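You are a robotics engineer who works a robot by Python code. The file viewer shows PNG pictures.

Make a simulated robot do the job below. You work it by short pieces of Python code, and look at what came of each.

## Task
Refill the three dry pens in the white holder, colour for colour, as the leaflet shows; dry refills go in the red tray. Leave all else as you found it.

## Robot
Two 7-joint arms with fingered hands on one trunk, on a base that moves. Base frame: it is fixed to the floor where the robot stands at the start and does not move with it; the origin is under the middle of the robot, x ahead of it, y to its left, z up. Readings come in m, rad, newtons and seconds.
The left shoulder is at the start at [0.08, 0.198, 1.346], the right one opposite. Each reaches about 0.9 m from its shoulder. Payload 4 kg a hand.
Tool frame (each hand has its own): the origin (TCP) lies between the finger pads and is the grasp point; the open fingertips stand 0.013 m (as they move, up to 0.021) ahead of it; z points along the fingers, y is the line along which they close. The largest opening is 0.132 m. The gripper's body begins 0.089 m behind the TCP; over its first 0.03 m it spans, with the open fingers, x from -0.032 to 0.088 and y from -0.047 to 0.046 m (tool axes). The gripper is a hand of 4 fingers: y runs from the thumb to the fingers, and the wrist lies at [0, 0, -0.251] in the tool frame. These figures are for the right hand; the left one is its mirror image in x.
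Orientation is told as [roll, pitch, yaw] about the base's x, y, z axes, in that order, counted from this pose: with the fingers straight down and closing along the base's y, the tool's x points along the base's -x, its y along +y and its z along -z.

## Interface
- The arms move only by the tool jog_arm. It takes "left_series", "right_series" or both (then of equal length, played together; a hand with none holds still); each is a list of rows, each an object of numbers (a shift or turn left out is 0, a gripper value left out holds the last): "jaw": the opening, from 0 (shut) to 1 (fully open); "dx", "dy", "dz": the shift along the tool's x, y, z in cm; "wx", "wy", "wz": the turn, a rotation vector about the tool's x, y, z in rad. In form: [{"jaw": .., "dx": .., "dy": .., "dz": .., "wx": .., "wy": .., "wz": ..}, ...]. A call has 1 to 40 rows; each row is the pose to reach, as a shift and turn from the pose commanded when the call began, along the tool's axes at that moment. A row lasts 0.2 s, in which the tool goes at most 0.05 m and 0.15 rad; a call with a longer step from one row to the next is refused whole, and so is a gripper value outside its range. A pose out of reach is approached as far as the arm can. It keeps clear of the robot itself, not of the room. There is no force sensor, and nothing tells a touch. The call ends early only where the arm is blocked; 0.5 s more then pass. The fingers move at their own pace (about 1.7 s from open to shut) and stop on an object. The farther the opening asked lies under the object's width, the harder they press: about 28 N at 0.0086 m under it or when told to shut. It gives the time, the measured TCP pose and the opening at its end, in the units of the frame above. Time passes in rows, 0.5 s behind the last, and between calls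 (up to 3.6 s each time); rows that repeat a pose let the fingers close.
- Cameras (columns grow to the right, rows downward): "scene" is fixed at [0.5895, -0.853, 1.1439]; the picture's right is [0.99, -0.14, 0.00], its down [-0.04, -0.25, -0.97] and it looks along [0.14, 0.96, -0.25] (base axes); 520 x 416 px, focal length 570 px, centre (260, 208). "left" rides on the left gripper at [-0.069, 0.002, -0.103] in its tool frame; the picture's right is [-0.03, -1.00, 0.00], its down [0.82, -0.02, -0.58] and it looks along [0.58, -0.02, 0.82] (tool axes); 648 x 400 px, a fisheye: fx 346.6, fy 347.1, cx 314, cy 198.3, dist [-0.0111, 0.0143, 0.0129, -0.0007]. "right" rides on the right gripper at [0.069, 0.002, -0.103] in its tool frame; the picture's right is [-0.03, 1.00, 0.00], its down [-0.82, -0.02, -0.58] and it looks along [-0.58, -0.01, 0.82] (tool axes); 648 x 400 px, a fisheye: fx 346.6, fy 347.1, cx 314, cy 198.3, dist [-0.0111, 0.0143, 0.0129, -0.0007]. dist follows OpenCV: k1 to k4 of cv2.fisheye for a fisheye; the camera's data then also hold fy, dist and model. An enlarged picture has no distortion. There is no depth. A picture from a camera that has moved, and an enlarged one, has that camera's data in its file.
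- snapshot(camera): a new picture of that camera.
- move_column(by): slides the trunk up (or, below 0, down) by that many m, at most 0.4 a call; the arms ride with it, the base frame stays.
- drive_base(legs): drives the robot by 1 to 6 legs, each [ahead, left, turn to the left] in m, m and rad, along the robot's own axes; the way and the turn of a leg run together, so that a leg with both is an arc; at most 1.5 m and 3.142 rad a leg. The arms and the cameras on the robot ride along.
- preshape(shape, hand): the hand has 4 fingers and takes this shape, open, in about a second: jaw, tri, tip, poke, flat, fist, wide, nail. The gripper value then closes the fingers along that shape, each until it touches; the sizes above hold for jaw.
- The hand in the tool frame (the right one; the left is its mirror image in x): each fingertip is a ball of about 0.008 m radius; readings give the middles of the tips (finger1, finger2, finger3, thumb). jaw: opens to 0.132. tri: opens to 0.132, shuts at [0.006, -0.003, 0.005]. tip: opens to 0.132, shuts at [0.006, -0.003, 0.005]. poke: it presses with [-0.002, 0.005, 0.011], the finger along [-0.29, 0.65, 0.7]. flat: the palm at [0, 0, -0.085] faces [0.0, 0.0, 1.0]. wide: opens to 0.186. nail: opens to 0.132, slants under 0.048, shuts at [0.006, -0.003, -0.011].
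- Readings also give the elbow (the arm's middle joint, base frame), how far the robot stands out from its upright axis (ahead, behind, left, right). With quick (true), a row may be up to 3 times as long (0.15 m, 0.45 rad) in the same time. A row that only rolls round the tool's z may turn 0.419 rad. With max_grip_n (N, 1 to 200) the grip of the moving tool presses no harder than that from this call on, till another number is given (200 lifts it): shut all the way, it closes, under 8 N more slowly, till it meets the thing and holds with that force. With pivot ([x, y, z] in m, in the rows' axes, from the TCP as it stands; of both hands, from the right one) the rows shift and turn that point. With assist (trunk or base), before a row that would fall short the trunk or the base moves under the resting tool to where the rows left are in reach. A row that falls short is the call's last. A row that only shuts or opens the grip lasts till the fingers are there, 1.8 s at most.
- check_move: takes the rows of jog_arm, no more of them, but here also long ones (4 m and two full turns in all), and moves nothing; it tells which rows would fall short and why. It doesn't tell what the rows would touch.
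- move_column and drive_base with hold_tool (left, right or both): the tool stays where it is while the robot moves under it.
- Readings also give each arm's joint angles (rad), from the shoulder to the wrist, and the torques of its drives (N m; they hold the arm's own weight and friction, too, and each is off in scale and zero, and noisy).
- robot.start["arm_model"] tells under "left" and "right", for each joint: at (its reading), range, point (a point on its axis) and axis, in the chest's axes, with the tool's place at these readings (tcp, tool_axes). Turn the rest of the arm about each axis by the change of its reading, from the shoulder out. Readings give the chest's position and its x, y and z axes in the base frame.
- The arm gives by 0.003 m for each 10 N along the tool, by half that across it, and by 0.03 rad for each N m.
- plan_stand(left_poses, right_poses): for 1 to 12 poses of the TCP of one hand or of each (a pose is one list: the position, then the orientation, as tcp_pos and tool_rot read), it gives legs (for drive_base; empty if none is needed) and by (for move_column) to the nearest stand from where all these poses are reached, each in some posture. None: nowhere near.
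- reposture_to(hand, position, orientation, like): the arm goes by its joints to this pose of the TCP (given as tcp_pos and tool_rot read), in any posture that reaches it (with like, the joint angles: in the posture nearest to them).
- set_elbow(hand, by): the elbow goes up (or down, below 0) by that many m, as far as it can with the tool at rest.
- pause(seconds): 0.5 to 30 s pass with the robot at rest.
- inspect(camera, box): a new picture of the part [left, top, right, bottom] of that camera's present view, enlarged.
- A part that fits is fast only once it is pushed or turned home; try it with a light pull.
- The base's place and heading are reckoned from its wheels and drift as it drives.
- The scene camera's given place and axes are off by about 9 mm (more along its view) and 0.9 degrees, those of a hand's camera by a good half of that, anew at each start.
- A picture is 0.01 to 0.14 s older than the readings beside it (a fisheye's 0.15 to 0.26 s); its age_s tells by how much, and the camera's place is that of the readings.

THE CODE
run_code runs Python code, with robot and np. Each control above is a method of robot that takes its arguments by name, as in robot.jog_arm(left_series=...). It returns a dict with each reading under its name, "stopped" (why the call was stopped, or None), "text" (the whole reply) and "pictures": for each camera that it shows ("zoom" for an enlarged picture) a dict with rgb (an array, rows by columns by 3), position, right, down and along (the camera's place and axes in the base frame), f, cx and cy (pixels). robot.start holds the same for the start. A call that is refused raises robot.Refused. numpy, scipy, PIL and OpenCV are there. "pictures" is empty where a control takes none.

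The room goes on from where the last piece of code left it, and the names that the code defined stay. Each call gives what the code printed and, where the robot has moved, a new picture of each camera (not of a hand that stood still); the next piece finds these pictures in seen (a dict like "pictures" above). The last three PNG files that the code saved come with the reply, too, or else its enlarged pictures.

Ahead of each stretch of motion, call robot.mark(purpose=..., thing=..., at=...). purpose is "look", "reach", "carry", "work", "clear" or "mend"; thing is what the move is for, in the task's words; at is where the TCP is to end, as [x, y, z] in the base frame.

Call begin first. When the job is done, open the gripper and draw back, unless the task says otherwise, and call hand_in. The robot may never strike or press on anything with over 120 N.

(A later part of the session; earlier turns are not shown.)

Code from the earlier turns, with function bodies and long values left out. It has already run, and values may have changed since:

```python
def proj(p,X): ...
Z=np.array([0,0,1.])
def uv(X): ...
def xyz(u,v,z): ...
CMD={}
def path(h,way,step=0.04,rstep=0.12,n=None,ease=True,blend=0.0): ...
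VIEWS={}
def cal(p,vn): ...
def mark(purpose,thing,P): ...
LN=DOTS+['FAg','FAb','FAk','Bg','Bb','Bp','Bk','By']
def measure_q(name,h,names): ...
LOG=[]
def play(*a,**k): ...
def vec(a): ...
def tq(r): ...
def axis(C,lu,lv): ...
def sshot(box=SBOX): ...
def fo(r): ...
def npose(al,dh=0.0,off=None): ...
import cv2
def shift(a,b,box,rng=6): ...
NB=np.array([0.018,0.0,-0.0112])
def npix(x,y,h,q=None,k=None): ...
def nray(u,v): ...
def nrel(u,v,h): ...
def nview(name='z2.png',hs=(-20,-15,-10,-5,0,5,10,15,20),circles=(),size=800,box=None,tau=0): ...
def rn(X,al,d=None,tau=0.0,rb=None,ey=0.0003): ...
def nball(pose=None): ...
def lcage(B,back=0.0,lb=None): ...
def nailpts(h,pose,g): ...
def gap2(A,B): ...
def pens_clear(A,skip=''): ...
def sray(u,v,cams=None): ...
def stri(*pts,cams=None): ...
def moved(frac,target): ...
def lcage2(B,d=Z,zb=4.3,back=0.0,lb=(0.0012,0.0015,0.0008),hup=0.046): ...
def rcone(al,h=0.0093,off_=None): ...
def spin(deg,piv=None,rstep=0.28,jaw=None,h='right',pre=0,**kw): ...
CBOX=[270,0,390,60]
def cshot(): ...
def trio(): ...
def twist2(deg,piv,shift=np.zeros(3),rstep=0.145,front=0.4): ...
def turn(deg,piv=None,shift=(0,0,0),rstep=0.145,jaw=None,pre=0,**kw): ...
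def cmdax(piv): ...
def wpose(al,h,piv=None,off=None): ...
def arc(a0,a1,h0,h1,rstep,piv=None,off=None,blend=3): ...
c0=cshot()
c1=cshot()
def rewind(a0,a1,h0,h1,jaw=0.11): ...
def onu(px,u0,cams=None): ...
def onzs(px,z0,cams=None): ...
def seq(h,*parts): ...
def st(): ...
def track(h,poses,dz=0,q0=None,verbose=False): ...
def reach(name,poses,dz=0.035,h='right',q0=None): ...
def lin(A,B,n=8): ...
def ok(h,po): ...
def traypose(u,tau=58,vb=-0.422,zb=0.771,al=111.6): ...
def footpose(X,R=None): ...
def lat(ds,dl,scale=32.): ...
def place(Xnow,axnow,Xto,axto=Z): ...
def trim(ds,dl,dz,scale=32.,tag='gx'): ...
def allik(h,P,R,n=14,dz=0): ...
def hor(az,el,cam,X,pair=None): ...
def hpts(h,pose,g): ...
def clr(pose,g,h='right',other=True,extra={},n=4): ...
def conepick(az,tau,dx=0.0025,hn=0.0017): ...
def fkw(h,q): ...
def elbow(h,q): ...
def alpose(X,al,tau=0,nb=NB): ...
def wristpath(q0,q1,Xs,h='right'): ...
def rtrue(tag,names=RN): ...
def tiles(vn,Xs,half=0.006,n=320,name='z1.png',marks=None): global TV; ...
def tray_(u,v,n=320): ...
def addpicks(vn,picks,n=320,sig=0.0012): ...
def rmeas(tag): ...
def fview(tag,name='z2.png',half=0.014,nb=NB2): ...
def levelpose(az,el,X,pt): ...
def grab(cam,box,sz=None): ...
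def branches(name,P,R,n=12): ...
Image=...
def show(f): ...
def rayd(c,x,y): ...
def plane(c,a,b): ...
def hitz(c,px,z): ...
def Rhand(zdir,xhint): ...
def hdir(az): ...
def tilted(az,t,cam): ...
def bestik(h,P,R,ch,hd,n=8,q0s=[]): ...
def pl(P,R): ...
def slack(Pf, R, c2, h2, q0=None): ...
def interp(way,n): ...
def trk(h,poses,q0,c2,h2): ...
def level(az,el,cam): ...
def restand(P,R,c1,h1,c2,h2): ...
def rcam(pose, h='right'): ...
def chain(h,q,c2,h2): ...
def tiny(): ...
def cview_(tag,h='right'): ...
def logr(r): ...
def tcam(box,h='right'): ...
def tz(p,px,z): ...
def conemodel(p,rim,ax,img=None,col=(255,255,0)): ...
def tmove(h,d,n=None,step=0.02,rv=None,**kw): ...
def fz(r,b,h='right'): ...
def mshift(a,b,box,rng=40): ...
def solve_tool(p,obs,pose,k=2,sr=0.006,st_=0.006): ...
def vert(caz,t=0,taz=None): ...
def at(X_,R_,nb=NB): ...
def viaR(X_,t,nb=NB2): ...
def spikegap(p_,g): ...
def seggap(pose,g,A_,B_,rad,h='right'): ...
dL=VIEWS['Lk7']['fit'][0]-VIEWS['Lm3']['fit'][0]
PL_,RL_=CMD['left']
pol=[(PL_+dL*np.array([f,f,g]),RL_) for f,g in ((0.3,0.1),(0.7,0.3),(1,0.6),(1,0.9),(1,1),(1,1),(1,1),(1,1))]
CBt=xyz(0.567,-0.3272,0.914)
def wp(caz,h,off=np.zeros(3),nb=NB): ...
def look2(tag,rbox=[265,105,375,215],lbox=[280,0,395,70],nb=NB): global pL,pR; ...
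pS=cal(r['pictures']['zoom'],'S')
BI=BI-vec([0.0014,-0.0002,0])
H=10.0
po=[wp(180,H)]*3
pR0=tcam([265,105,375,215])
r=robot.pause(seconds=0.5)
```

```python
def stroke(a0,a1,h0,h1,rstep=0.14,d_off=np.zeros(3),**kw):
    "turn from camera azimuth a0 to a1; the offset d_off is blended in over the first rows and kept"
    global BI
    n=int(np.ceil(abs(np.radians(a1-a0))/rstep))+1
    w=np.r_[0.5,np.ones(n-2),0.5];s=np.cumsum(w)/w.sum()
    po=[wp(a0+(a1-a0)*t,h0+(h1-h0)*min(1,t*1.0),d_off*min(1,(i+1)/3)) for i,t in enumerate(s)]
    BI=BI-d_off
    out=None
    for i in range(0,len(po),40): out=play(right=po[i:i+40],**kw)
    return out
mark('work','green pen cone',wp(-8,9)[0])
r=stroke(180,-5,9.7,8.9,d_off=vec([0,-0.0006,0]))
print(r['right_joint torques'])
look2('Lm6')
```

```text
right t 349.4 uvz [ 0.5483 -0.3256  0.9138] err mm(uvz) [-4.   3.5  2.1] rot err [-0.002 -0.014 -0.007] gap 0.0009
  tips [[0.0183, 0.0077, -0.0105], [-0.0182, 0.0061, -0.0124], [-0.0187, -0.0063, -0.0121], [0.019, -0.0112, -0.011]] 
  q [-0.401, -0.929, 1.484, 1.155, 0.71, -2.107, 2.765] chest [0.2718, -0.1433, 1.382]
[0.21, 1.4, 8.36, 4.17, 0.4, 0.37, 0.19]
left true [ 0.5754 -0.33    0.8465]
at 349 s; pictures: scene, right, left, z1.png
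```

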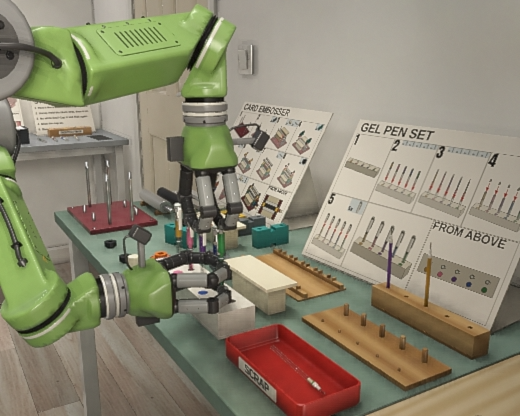

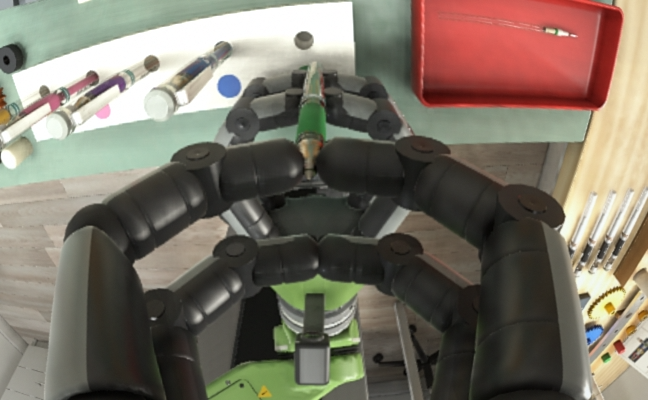

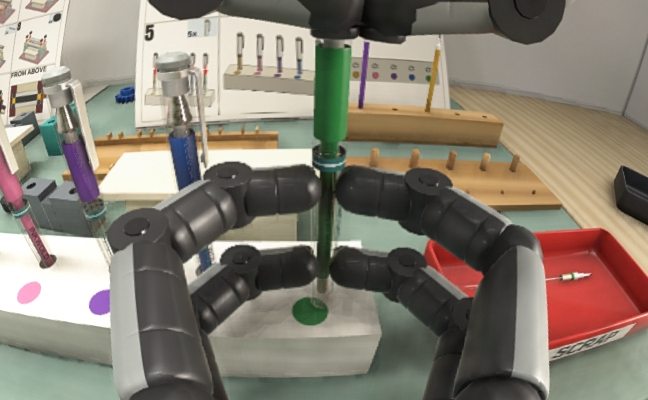

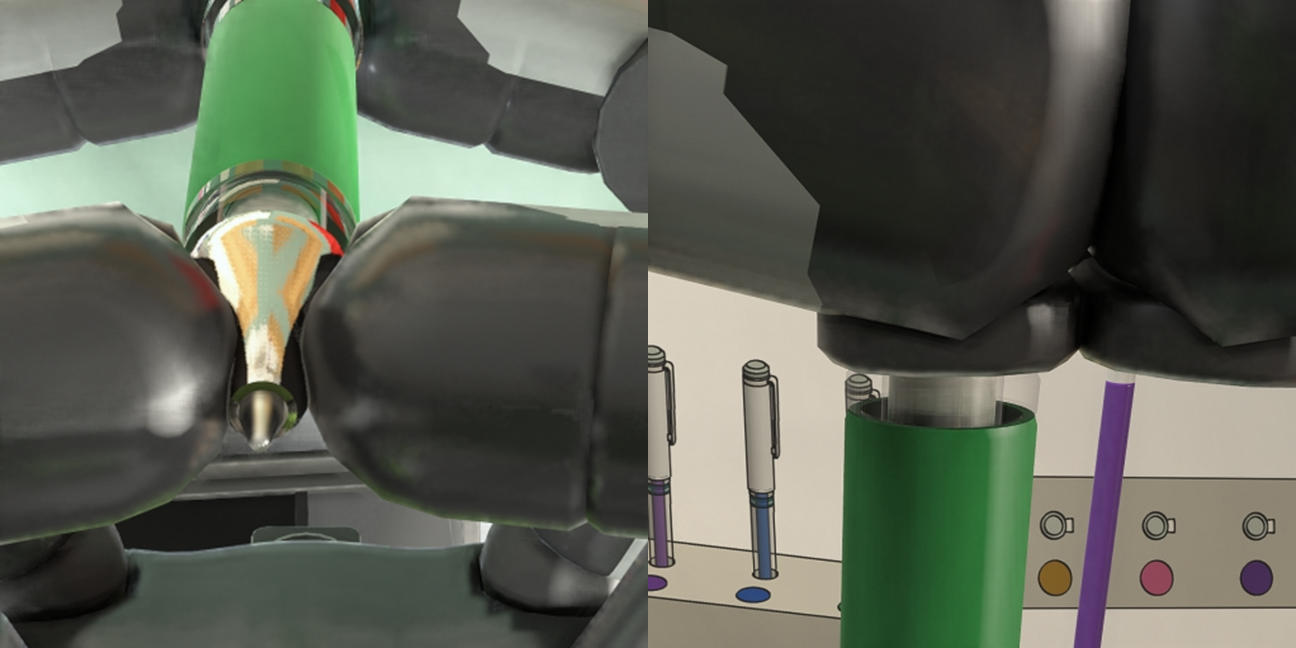

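```python
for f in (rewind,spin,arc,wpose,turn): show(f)
tiny()
```

```text
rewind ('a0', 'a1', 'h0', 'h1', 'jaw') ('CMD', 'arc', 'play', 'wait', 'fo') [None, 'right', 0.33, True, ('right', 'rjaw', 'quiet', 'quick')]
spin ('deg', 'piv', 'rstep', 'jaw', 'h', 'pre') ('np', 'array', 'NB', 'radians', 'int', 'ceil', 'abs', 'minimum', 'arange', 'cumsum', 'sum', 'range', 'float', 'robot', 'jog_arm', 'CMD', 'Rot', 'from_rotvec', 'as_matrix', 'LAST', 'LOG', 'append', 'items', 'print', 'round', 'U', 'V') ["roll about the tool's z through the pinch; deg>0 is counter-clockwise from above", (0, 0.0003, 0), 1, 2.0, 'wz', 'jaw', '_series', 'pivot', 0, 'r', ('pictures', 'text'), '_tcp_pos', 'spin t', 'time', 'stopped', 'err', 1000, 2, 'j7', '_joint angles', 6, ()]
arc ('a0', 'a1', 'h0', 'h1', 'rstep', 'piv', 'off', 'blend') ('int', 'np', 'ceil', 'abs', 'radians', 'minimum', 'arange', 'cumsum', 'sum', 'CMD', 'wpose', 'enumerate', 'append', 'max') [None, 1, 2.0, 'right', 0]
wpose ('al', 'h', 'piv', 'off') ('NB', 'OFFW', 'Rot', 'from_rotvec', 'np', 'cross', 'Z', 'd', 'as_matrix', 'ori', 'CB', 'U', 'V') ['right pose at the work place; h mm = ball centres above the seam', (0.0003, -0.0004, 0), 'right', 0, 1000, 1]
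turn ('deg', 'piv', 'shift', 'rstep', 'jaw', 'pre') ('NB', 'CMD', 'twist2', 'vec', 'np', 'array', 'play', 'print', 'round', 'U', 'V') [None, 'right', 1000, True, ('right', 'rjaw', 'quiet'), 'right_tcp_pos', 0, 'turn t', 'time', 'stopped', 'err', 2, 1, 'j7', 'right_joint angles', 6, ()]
at 349 s; pictures: z0.png
```

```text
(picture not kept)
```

```python
def windback(a0,a1,h0,h1,jaw=0.13,d_off=np.zeros(3)):
    global BI
    play(right=[CMD['right']],rjaw=jaw,quiet=True)
    n=int(np.ceil(abs(np.radians(a1-a0))/0.33))+2
    w=np.r_[0.4,0.8,np.ones(n-4),0.7,0.3];s=np.cumsum(w)/w.sum()
    po=[wp(a0+(a1-a0)*t,h0+(h1-h0)*t,d_off*t) for t in s];BI=BI-d_off
    return play(right=po+[po[-1]]*2,quick=True)
def centre(h_rim=None):
    "cone's axis in the tool frame from the sleeve's edges is not needed: print the helper projections"
    for z_ in (-0.002,-0.0178): print(z_,proj(pR,np.array([0.018,-0.0002,z_])).round(0))
r=windback(-5,312,8.9,9.6)
look2('Lm7');centre()
```

```text
right t 355.4 uvz [ 0.5552 -0.3121  0.9121] err mm(uvz) [-3.1  5.2 -0.3] rot err [-0.    -0.01  -0.005] gap 0.0162
  tips [[0.0177, 0.0169, -0.0103], [-0.0178, 0.0162, -0.0104], [-0.0183, -0.016, -0.0115], [0.0197, -0.0174, -0.0117]] 
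  q [-0.431, -0.379, 0.6, 1.773, 1.086, -2.635, -2.37] chest [0.2717, -0.1429, 1.3828]
left true [ 0.5757 -0.3304  0.8462]
-0.002 [296. 283.]
-0.0178 [297. 437.]
at 355 s; pictures: scene, right, left, z1.png
```

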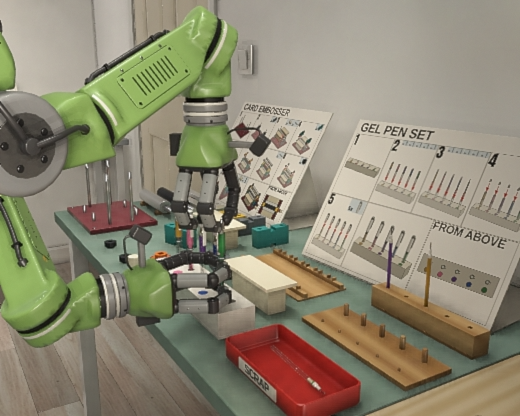

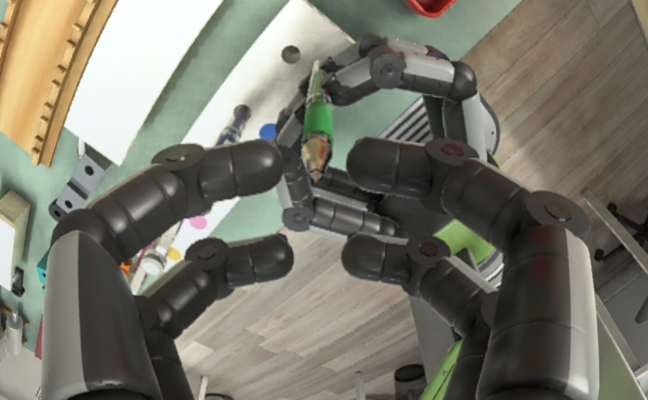

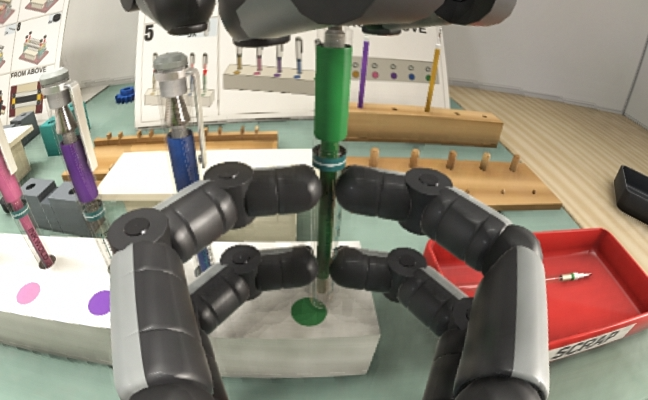

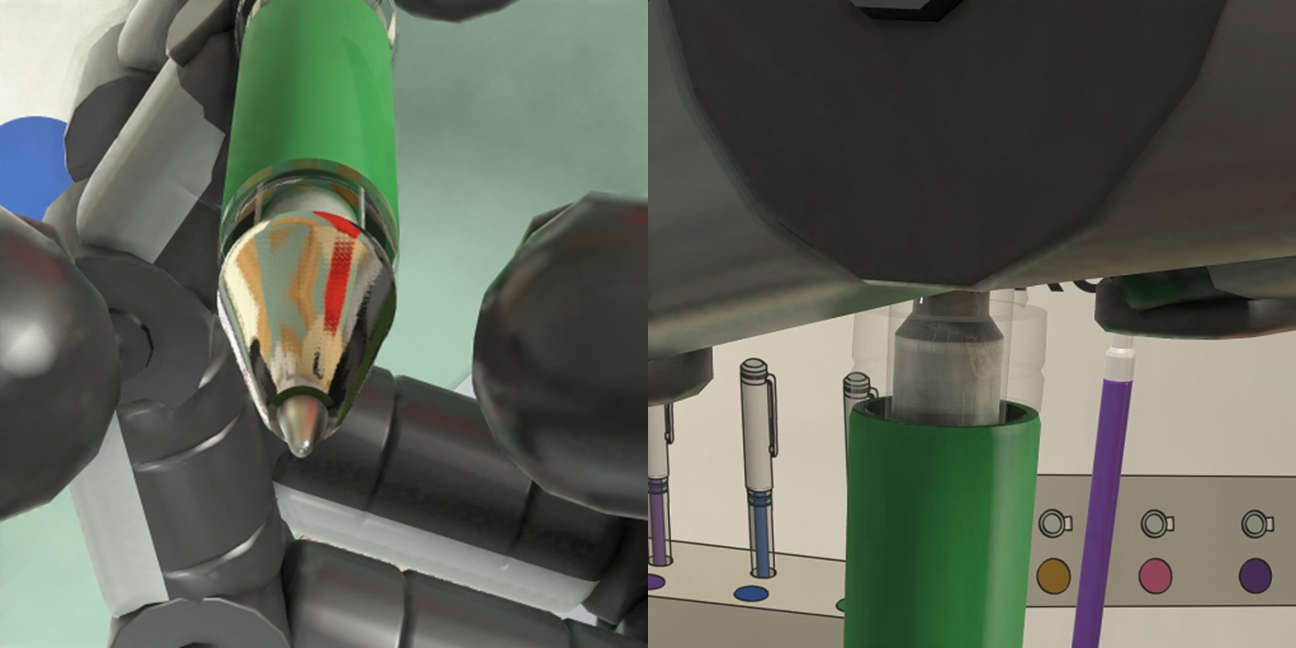

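```python
NBp=NB.copy()
def grip(F):
    "close, and turn about the pinch's real centre from here on"
    global NBp,BI
    play(right=[CMD['right']],rjaw=0.0,max_grip_n=F,quiet=True)
    r=robot.pause(seconds=0.5);logr(r);t=np.array(r['right_fingertips'])
    print('tips',(t*1000).round(1).tolist());return t
def wp(caz,h,off=np.zeros(3),nb=None): return at(CBt+Z*h/1000-BI+off,vert(caz),NBp if nb is None else nb)
def setpivot(y,caz,H):
    global NBp,BI
    old=wp(caz,H)[0];NBp=NB+np.array([0,y,0]);BI=BI+(wp(caz,H)[0]-old)
t=grip(12)
setpivot(0.5*(t[0,1]+t[3,1])*0.7,312,9.6)
r=stroke(312,180,9.6,9.2)
look2('Lm8');centre()
```

```text
tips [[17.6, 10.0, -10.1], [-18.1, 6.4, -11.6], [-17.9, -5.9, -12.2], [18.6, -10.5, -10.7]]
right t 361.1 uvz [ 0.5841 -0.3245  0.9142] err mm(uvz) [-4.3  5.9  2.2] rot err [-0.005 -0.009 -0.007] gap 0.0014
  tips [[0.0179, 0.0093, -0.0099], [-0.0181, 0.0064, -0.0116], [-0.0179, -0.0059, -0.0122], [0.0186, -0.0105, -0.0107]] 
  q [-0.358, -0.513, 0.983, 1.428, 0.92, -2.426, -0.3] chest [0.2718, -0.1432, 1.3811]
left true [ 0.5755 -0.3304  0.8463]
-0.002 [296. 283.]
-0.0178 [297. 437.]
at 361 s; pictures: scene, right, left, z1.png
```

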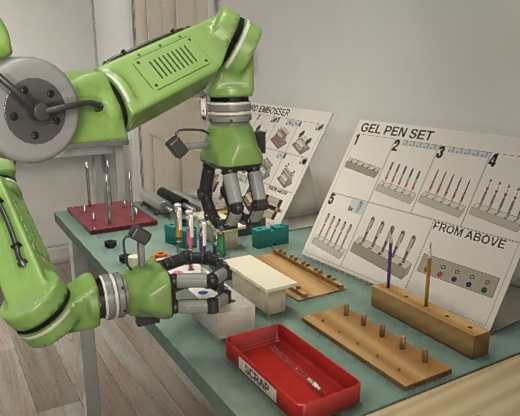

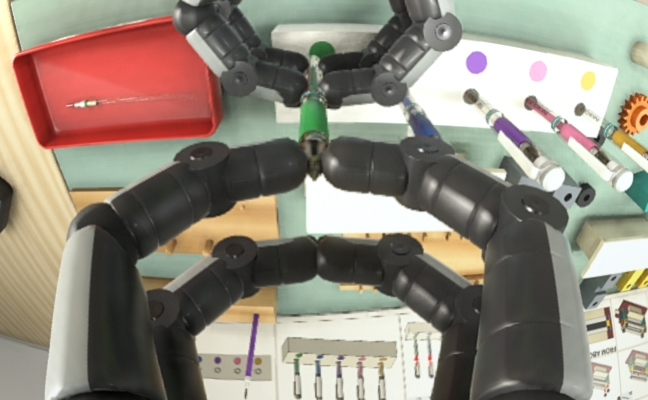

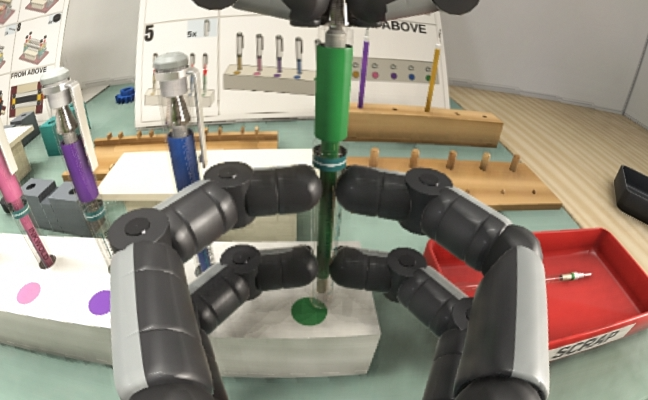

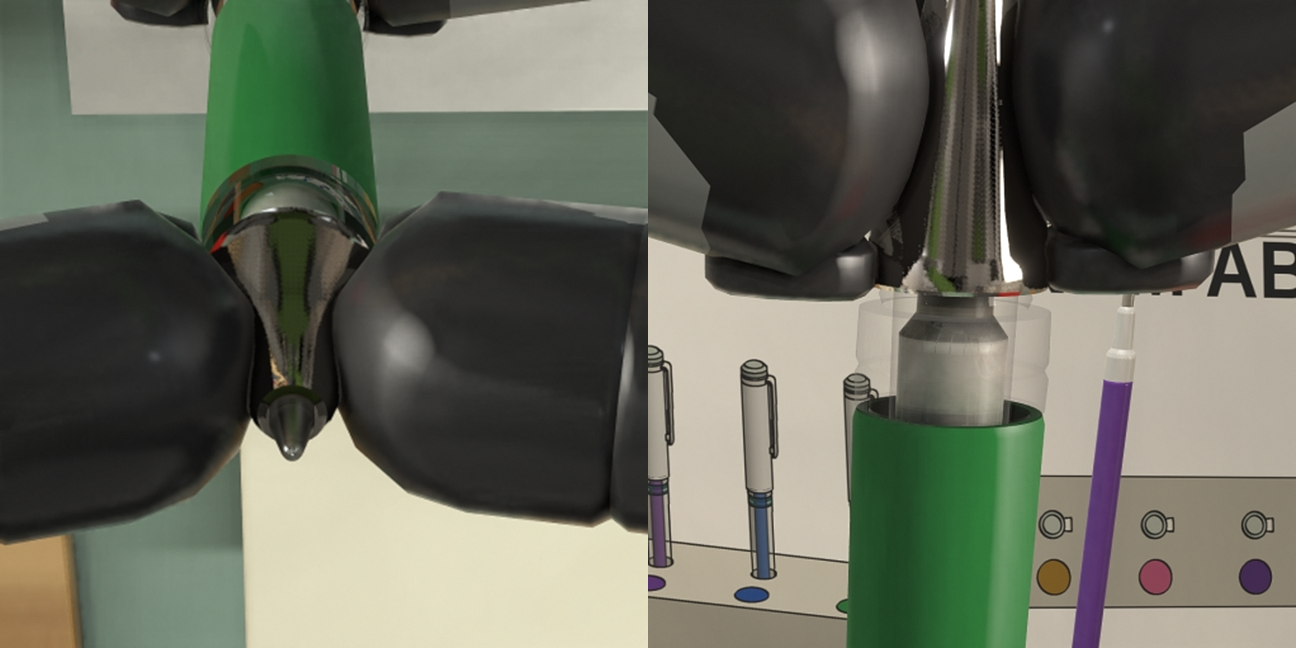

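```python
r=stroke(180,-12,9.2,8.9)
setpivot(0.0,-12,8.9)
r=windback(-12,330,8.9,9.5)
look2('Lm9');centre()
```

```text
right t 366.5 uvz [ 0.5495 -0.3238  0.9129] err mm(uvz) [-3.3  3.2  1.2] rot err [-0.001 -0.013 -0.005] gap 0.0009
  tips [[0.0179, 0.0093, -0.0099], [-0.0181, 0.0064, -0.0116], [-0.0179, -0.0059, -0.0122], [0.0186, -0.0105, -0.0107]] 
  q [-0.408, -0.948, 1.532, 1.114, 0.698, -2.086, 2.878] chest [0.2718, -0.1437, 1.3801]
right t 372.7 uvz [ 0.5527 -0.3163  0.9122] err mm(uvz) [-2.1  5.5 -0.1] rot err [-0.    -0.008 -0.001] gap 0.0173
  tips [[0.0182, 0.0168, -0.0107], [-0.0177, 0.0174, -0.0114], [-0.018, -0.0162, -0.0108], [0.0196, -0.0174, -0.0117]] 
  q [-0.421, -0.367, 0.56, 1.824, 1.134, -2.693, -2.648] chest [0.2719, -0.1436, 1.38]
left true [ 0.5756 -0.3303  0.8462]
-0.002 [296. 283.]
-0.0178 [297. 437.]
at 373 s; pictures: scene, right, left, z1.png
```

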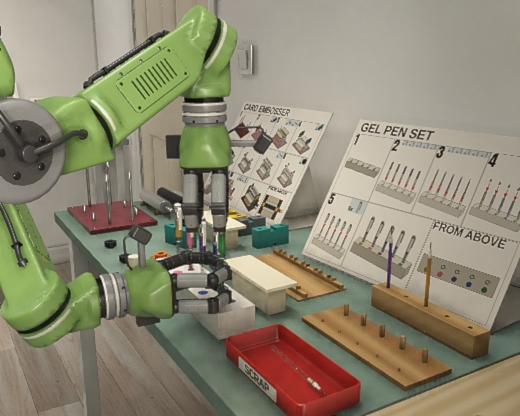

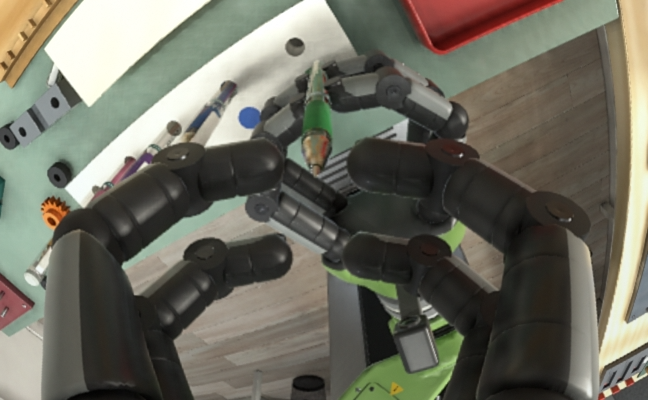

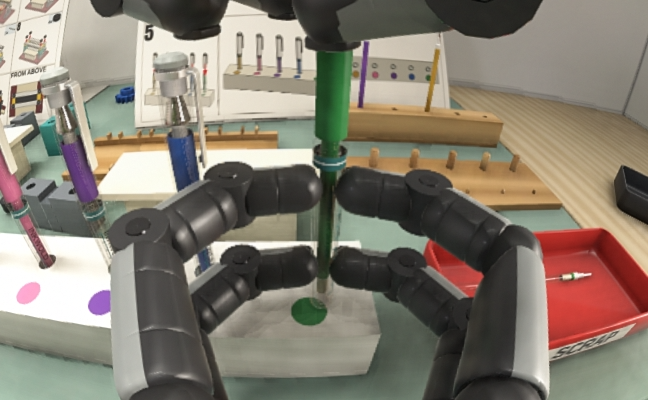

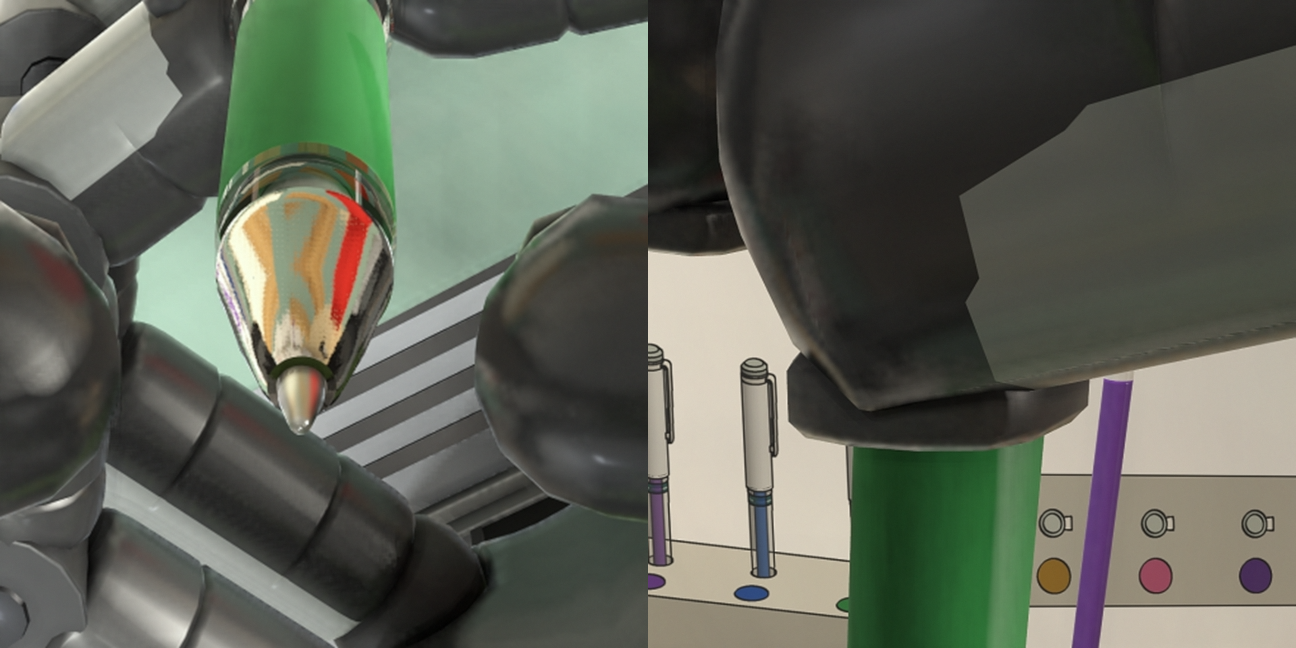

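```python
d0=hdir(330)*0.0010
r=play(right=[wp(330,9.5,d0)]*2,quiet=True);BI=BI-d0
t=grip(12)
r=stroke(330,180,9.5,8.9,d_off=-d0*0.7)
look2('Ln0')
```

```text
tips [[18.2, 9.1, -10.7], [-18.0, 6.0, -12.4], [-18.3, -6.1, -12.0], [18.1, -10.3, -10.6]]
right t 379.6 uvz [ 0.5876 -0.3263  0.913 ] err mm(uvz) [-1.   4.6  1.3] rot err [-0.002 -0.009 -0.007] gap 0.0014
  tips [[0.0176, 0.009, -0.0115], [-0.018, 0.006, -0.0124], [-0.0183, -0.0061, -0.012], [0.0181, -0.0103, -0.0106]] 
  q [-0.354, -0.55, 1.059, 1.375, 0.902, -2.4, -0.323] chest [0.2711, -0.1436, 1.3783]
left true [ 0.5756 -0.3303  0.8462]
at 380 s; pictures: scene, right, left, z1.png
```

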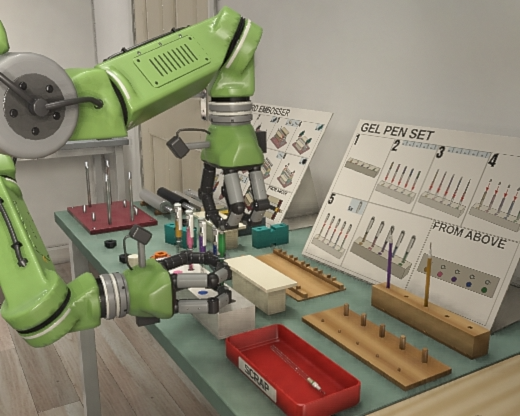

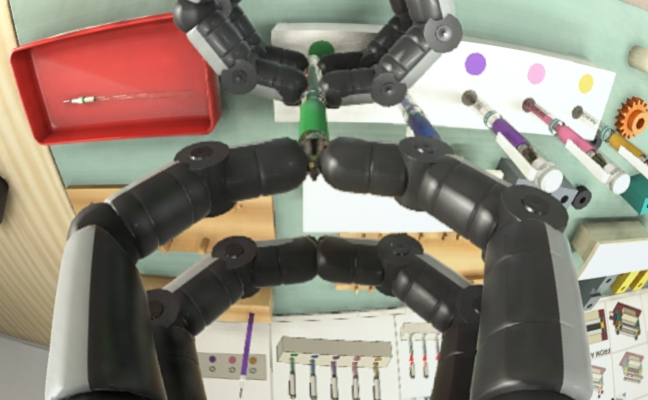

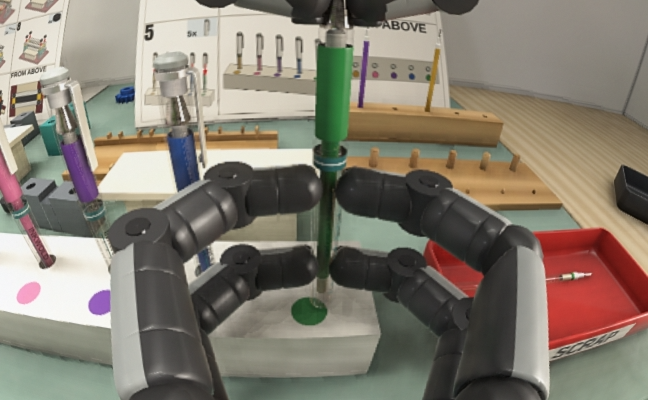

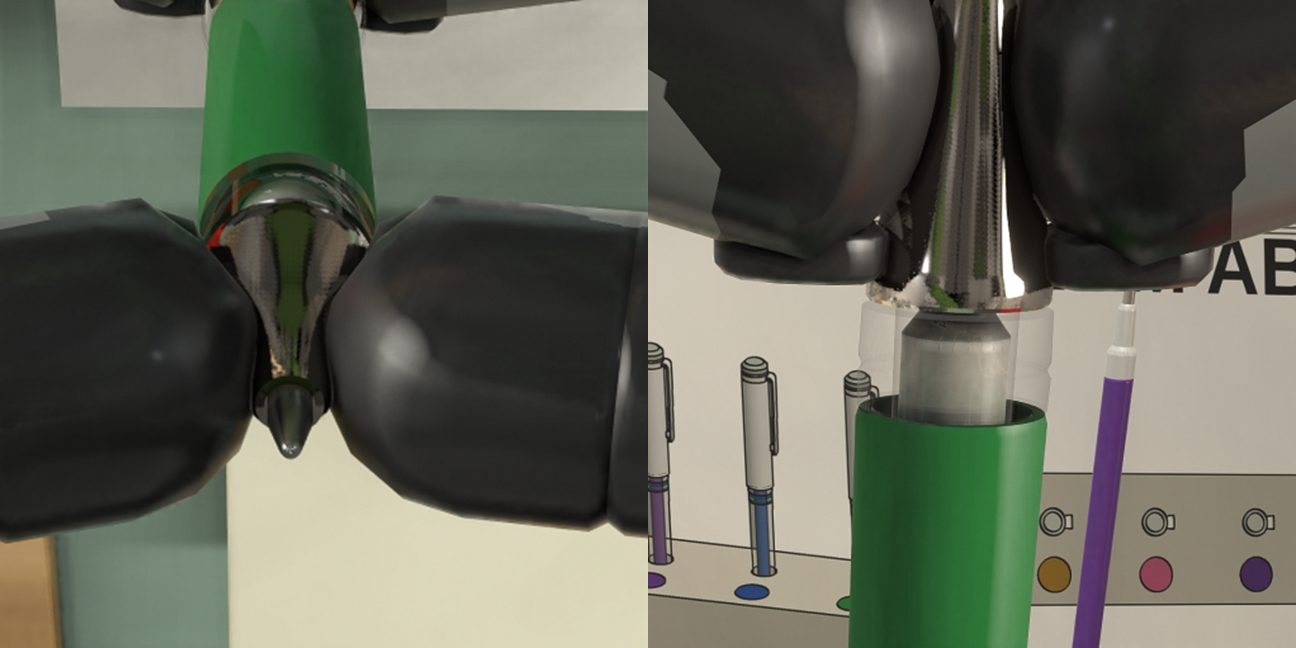

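```python
def seamshot():
    a=robot.inspect(camera='left',box=[320,12,356,48])['pictures']['zoom']['rgb']
    b=robot.inspect(camera='left',box=[285,195,365,275])['pictures']['zoom']['rgb']
    return np.vstack([cv2.resize(a[160:520],(432,240),interpolation=cv2.INTER_AREA),cv2.resize(b[:,180:468],(432,972))[100:500]])
ims=[seamshot()];print(LOG[-1]['right_joint torques'])
for a0,a1 in ((180,135),(135,95)):
    r=stroke(a0,a1,8.9,8.9,quiet=True);print(a1,r['right_joint torques'],r['left_joint torques'],r['right_fingertips'][0],r['right_fingertips'][3],r['left_fingertips'])
    ims.append(seamshot())
Image.fromarray(np.hstack(ims)).save('z1.png')
```

```text
[0.53, 4.53, 9.19, 4.72, -0.12, -0.03, 0.19]
135 [0.55, 3.51, 9.15, 4.82, 0.22, 0.07, 0.17] [0.42, 6.19, 5.25, 3.6, -0.37, -0.07, -0.03] [0.0176, 0.009, -0.0115] [0.0181, -0.0103, -0.0106] [[-0.0178, 0.0101, -0.0116], [0.0182, 0.0103, -0.0122], [0.0175, -0.0092, -0.0123], [-0.0182, -0.0099, -0.0126]]
95 [1.41, 2.27, 9.65, 4.54, 0.09, 0.1, 0.24] [0.77, 6.12, 5.15, 3.76, -0.35, -0.17, -0.06] [0.0185, 0.0098, -0.0101] [0.0181, -0.0103, -0.0106] [[-0.0178, 0.0101, -0.0116], [0.0182, 0.0103, -0.0122], [0.0175, -0.0092, -0.0123], [-0.0182, -0.0099, -0.0126]]
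at 383 s; pictures: scene, right, left, z1.png
```

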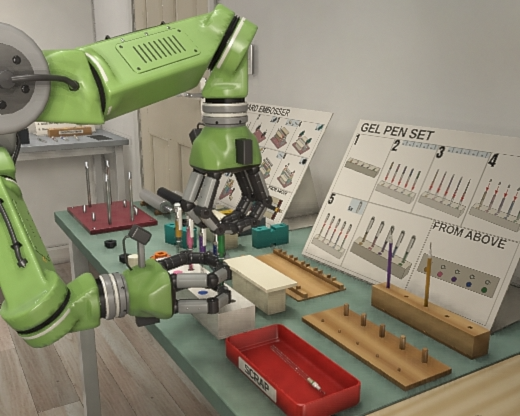

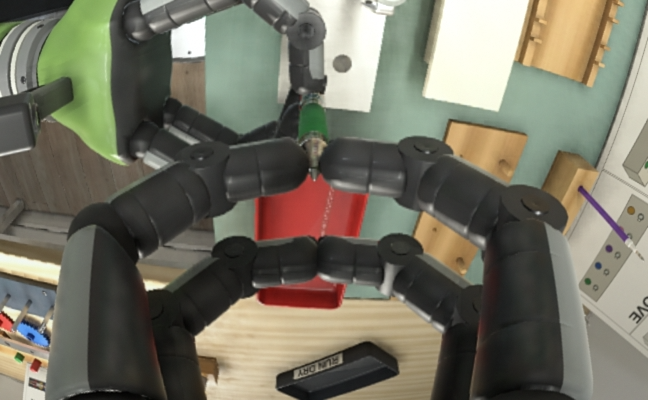

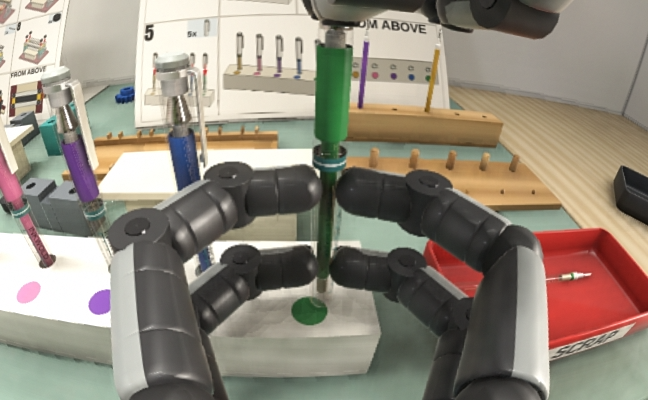

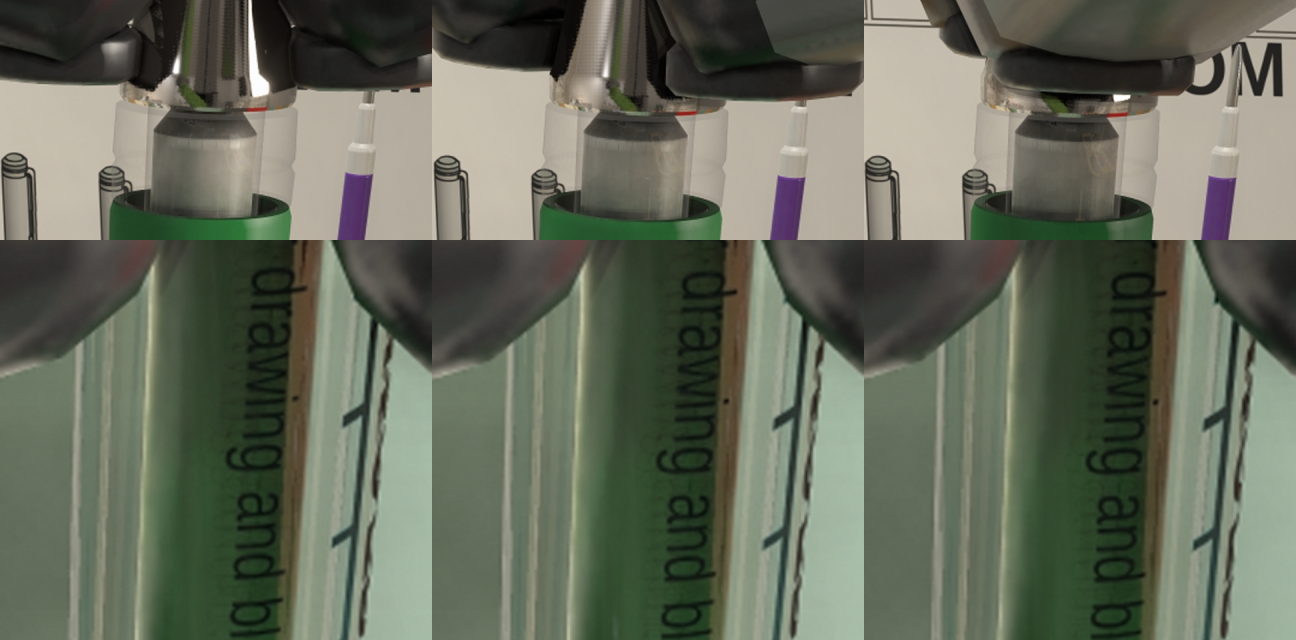

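```python
ims=[ims[-1]]
for a0,a1 in ((95,70),(70,45)):
    r=stroke(a0,a1,8.9,8.9,quiet=True);print(a1,r['right_joint torques'],r['left_joint torques'],r['right_fingertips'][0],r['right_fingertips'][3],r['left_fingertips'])
    ims.append(seamshot());s=mshift(ims[0],ims[-1],(210,260,320,620),rng=60);print('print shift',s);caz=a1
    if abs(s[0])>10 or s[2]<0.8: break
Image.fromarray(np.hstack(ims)).save('z1.png')
```

```text
70 [0.45, 1.17, 8.16, 4.34, 0.24, 0.1, 0.22] [0.45, 6.28, 5.12, 3.68, -0.46, -0.06, 0.0] [0.0177, 0.0092, -0.0103] [0.0181, -0.0103, -0.0106] [[-0.0178, 0.0101, -0.0116], [0.0185, 0.0096, -0.011], [0.0175, -0.0092, -0.0123], [-0.0182, -0.0099, -0.0126]]
print shift (2, 1, 0.99)
45 [1.56, 1.16, 7.11, 3.64, -0.1, -0.2, 0.2] [0.53, 6.53, 5.09, 3.84, -0.54, 0.05, 0.05] [0.0177, 0.0092, -0.0103] [0.0181, -0.0103, -0.0106] [[-0.0178, 0.0101, -0.0116], [0.0184, 0.0104, -0.0119], [0.0175, -0.0092, -0.0123], [-0.0192, -0.009, -0.0113]]
print shift (2, -1, 0.99)
at 386 s; pictures: scene, right, z1.png
```

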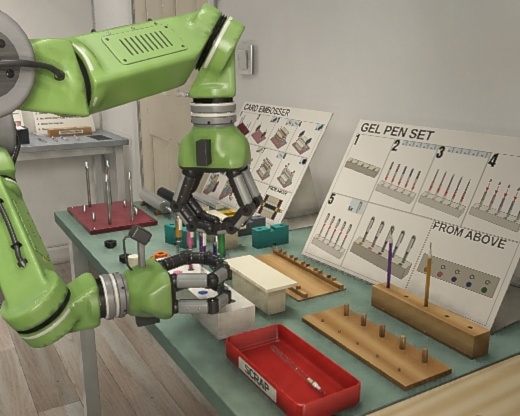

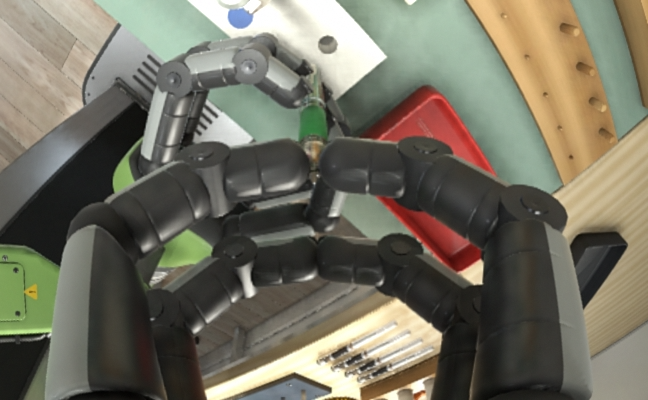

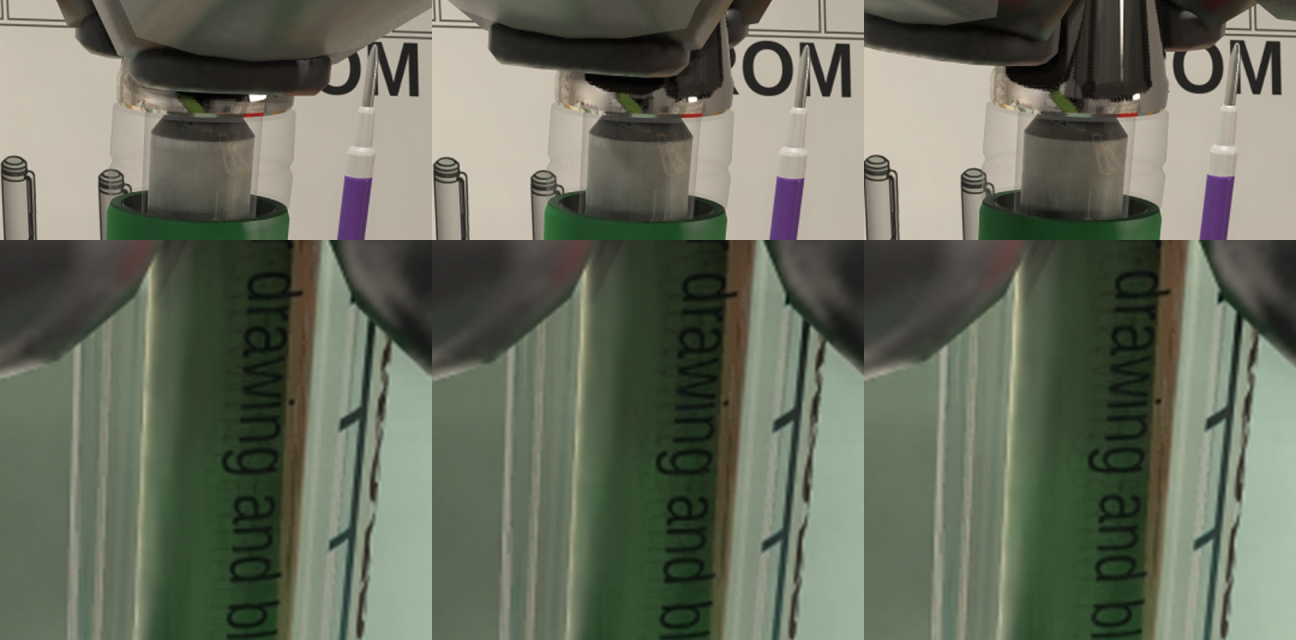

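```python
def rimrow():
    a=robot.inspect(camera='left',box=[320,12,356,48])['pictures']['zoom']['rgb'].astype(float)
    red=(a[:,:,0]-a[:,:,1])[300:360,365:400].clip(20,None)-20
    g=(a[:,:,1]-a[:,:,0])[440:540,280:330].mean(1);gr=np.gradient(g);gi=gr.clip(0.3*gr.max(),None)-0.3*gr.max()
    rr=(red.sum(1)*np.arange(300,360)).sum()/max(red.sum(),1e-6);ss=(gi*np.arange(440,540)).sum()/gi.sum()
    return round(rr,1),round(ss,1),round((ss-rr)/28.5,3)
print(rimrow())
ims=[ims[-1]]
r=play(right=[CMD['right']],max_grip_n=18,rjaw=0.0,quiet=True)
r=stroke(45,25,8.9,7.9,quiet=True);print(r['right_joint torques'],r['left_fingertips']);ims.append(seamshot());print(mshift(ims[0],ims[-1],(210,260,320,620),rng=60),rimrow())
Image.fromarray(np.hstack(ims)).save('z1.png')
```

```text
(np.float64(332.5), np.float64(490.4), np.float64(5.541))
[1.03, 0.86, 7.54, 3.54, 0.14, 0.07, 0.18] [[-0.0178, 0.0101, -0.0116], [0.0184, 0.0104, -0.0119], [0.0175, -0.0092, -0.0123], [-0.0192, -0.009, -0.0113]]
(-1, -1, 1.0) (np.float64(331.5), np.float64(490.2), np.float64(5.567))
at 387 s; pictures: scene, right, z1.png
```

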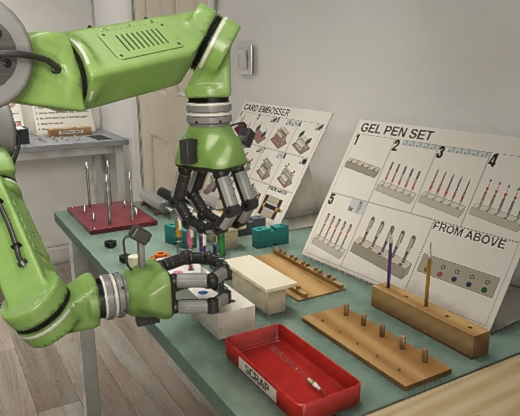

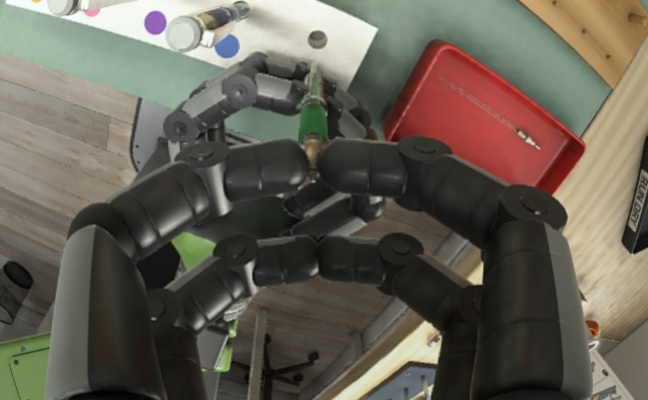

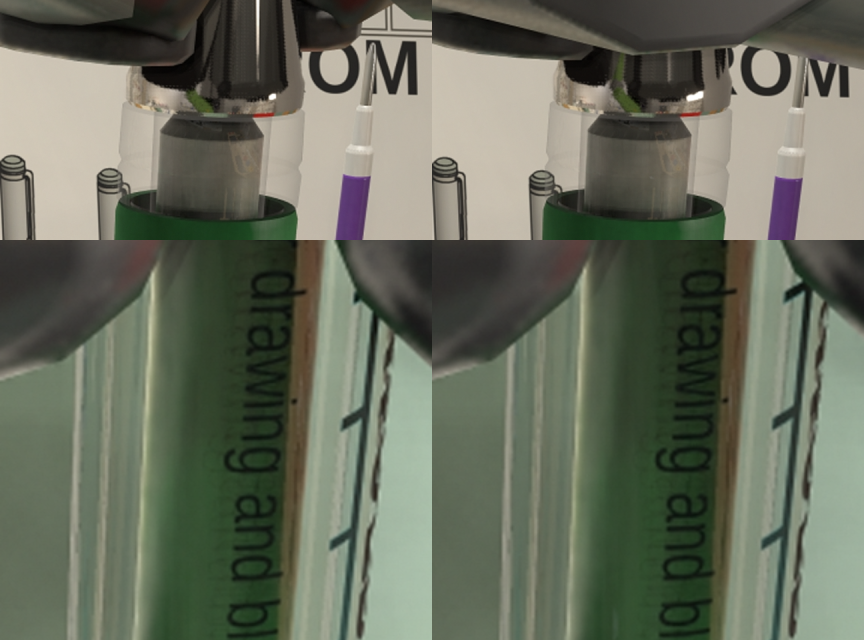

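```python
tiny()
import os,glob
fs=sorted(glob.glob('*.png'),key=os.path.getmtime);print(os.getcwd(),len(fs),fs[:5],fs[-5:])
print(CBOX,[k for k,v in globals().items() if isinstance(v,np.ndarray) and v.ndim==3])
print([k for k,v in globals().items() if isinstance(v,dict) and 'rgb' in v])
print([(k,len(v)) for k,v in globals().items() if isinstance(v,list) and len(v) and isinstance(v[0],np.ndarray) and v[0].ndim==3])
for e in LOG:
    if 150<e['time']<175: print(e['time'],e['right_joint angles'][6],e['right_joint torques'][6],e['left_joint torques'][4:],round(e['right_tcp_pos'][2],4))
```

```text
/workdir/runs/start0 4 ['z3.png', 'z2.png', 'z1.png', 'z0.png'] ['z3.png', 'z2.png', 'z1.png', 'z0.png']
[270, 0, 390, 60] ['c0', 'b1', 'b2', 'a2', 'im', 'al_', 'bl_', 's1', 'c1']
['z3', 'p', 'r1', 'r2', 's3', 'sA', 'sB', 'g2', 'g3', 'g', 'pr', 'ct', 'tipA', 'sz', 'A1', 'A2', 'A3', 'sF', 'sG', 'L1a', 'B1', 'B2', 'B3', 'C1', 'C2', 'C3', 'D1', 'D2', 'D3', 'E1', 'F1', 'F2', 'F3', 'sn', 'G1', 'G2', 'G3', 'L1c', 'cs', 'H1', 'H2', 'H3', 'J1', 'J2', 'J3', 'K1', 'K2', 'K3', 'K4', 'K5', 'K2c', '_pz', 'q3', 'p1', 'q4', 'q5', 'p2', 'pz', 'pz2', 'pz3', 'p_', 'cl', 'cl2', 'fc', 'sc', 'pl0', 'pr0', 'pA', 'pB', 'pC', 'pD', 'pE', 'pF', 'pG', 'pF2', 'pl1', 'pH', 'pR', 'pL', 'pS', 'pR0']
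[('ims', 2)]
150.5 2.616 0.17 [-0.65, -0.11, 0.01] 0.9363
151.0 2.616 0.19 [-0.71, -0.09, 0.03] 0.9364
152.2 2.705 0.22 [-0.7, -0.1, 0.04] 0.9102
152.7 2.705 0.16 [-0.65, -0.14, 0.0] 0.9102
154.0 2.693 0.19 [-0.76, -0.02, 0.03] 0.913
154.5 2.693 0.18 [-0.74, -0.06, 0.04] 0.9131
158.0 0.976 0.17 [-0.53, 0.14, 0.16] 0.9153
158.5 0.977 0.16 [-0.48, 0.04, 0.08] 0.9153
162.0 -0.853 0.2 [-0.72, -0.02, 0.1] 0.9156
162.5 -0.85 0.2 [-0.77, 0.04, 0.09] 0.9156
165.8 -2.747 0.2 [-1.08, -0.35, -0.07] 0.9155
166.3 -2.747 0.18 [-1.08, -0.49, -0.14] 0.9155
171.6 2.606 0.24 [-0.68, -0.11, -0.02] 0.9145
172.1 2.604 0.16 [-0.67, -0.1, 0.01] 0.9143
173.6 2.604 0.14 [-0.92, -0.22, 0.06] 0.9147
at 387 s; pictures: z0.png
```

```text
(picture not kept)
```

```python
print([(k,globals()[k].shape) for k in ['c0','b1','b2','a2','im','al_','bl_','s1','c1']])
def fit(a,h=330): return cv2.resize(np.ascontiguousarray(a),(int(a.shape[1]*h/a.shape[0]),h),interpolation=cv2.INTER_AREA)
Image.fromarray(np.hstack([fit(globals()[k]) for k in ['c0','c1','s1','b1','a2']])).save('z1.png')
```

```text
[('c0', (648, 648, 3)), ('b1', (648, 648, 3)), ('b2', (648, 648, 3)), ('a2', (648, 648, 3)), ('im', (416, 520, 3)), ('al_', (648, 648, 3)), ('bl_', (648, 648, 3)), ('s1', (416, 520, 3)), ('c1', (648, 648, 3))]
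at 387 s; pictures: z1.png
```

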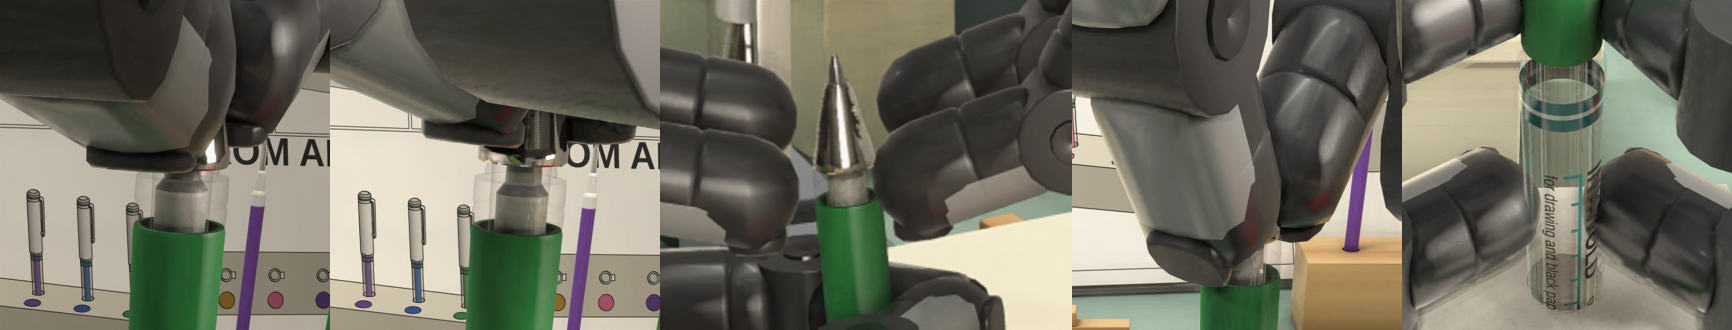

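```python
now=robot.inspect(camera='left',box=CBOX)['pictures']['zoom']['rgb']
Image.fromarray(np.hstack([cv2.resize(np.ascontiguousarray(a[260:500,230:490]),None,fx=2.4,fy=2.4,interpolation=cv2.INTER_CUBIC) for a in (c0,now,c1)])).save('z1.png')
```

```text
at 387 s; pictures: z1.png
```

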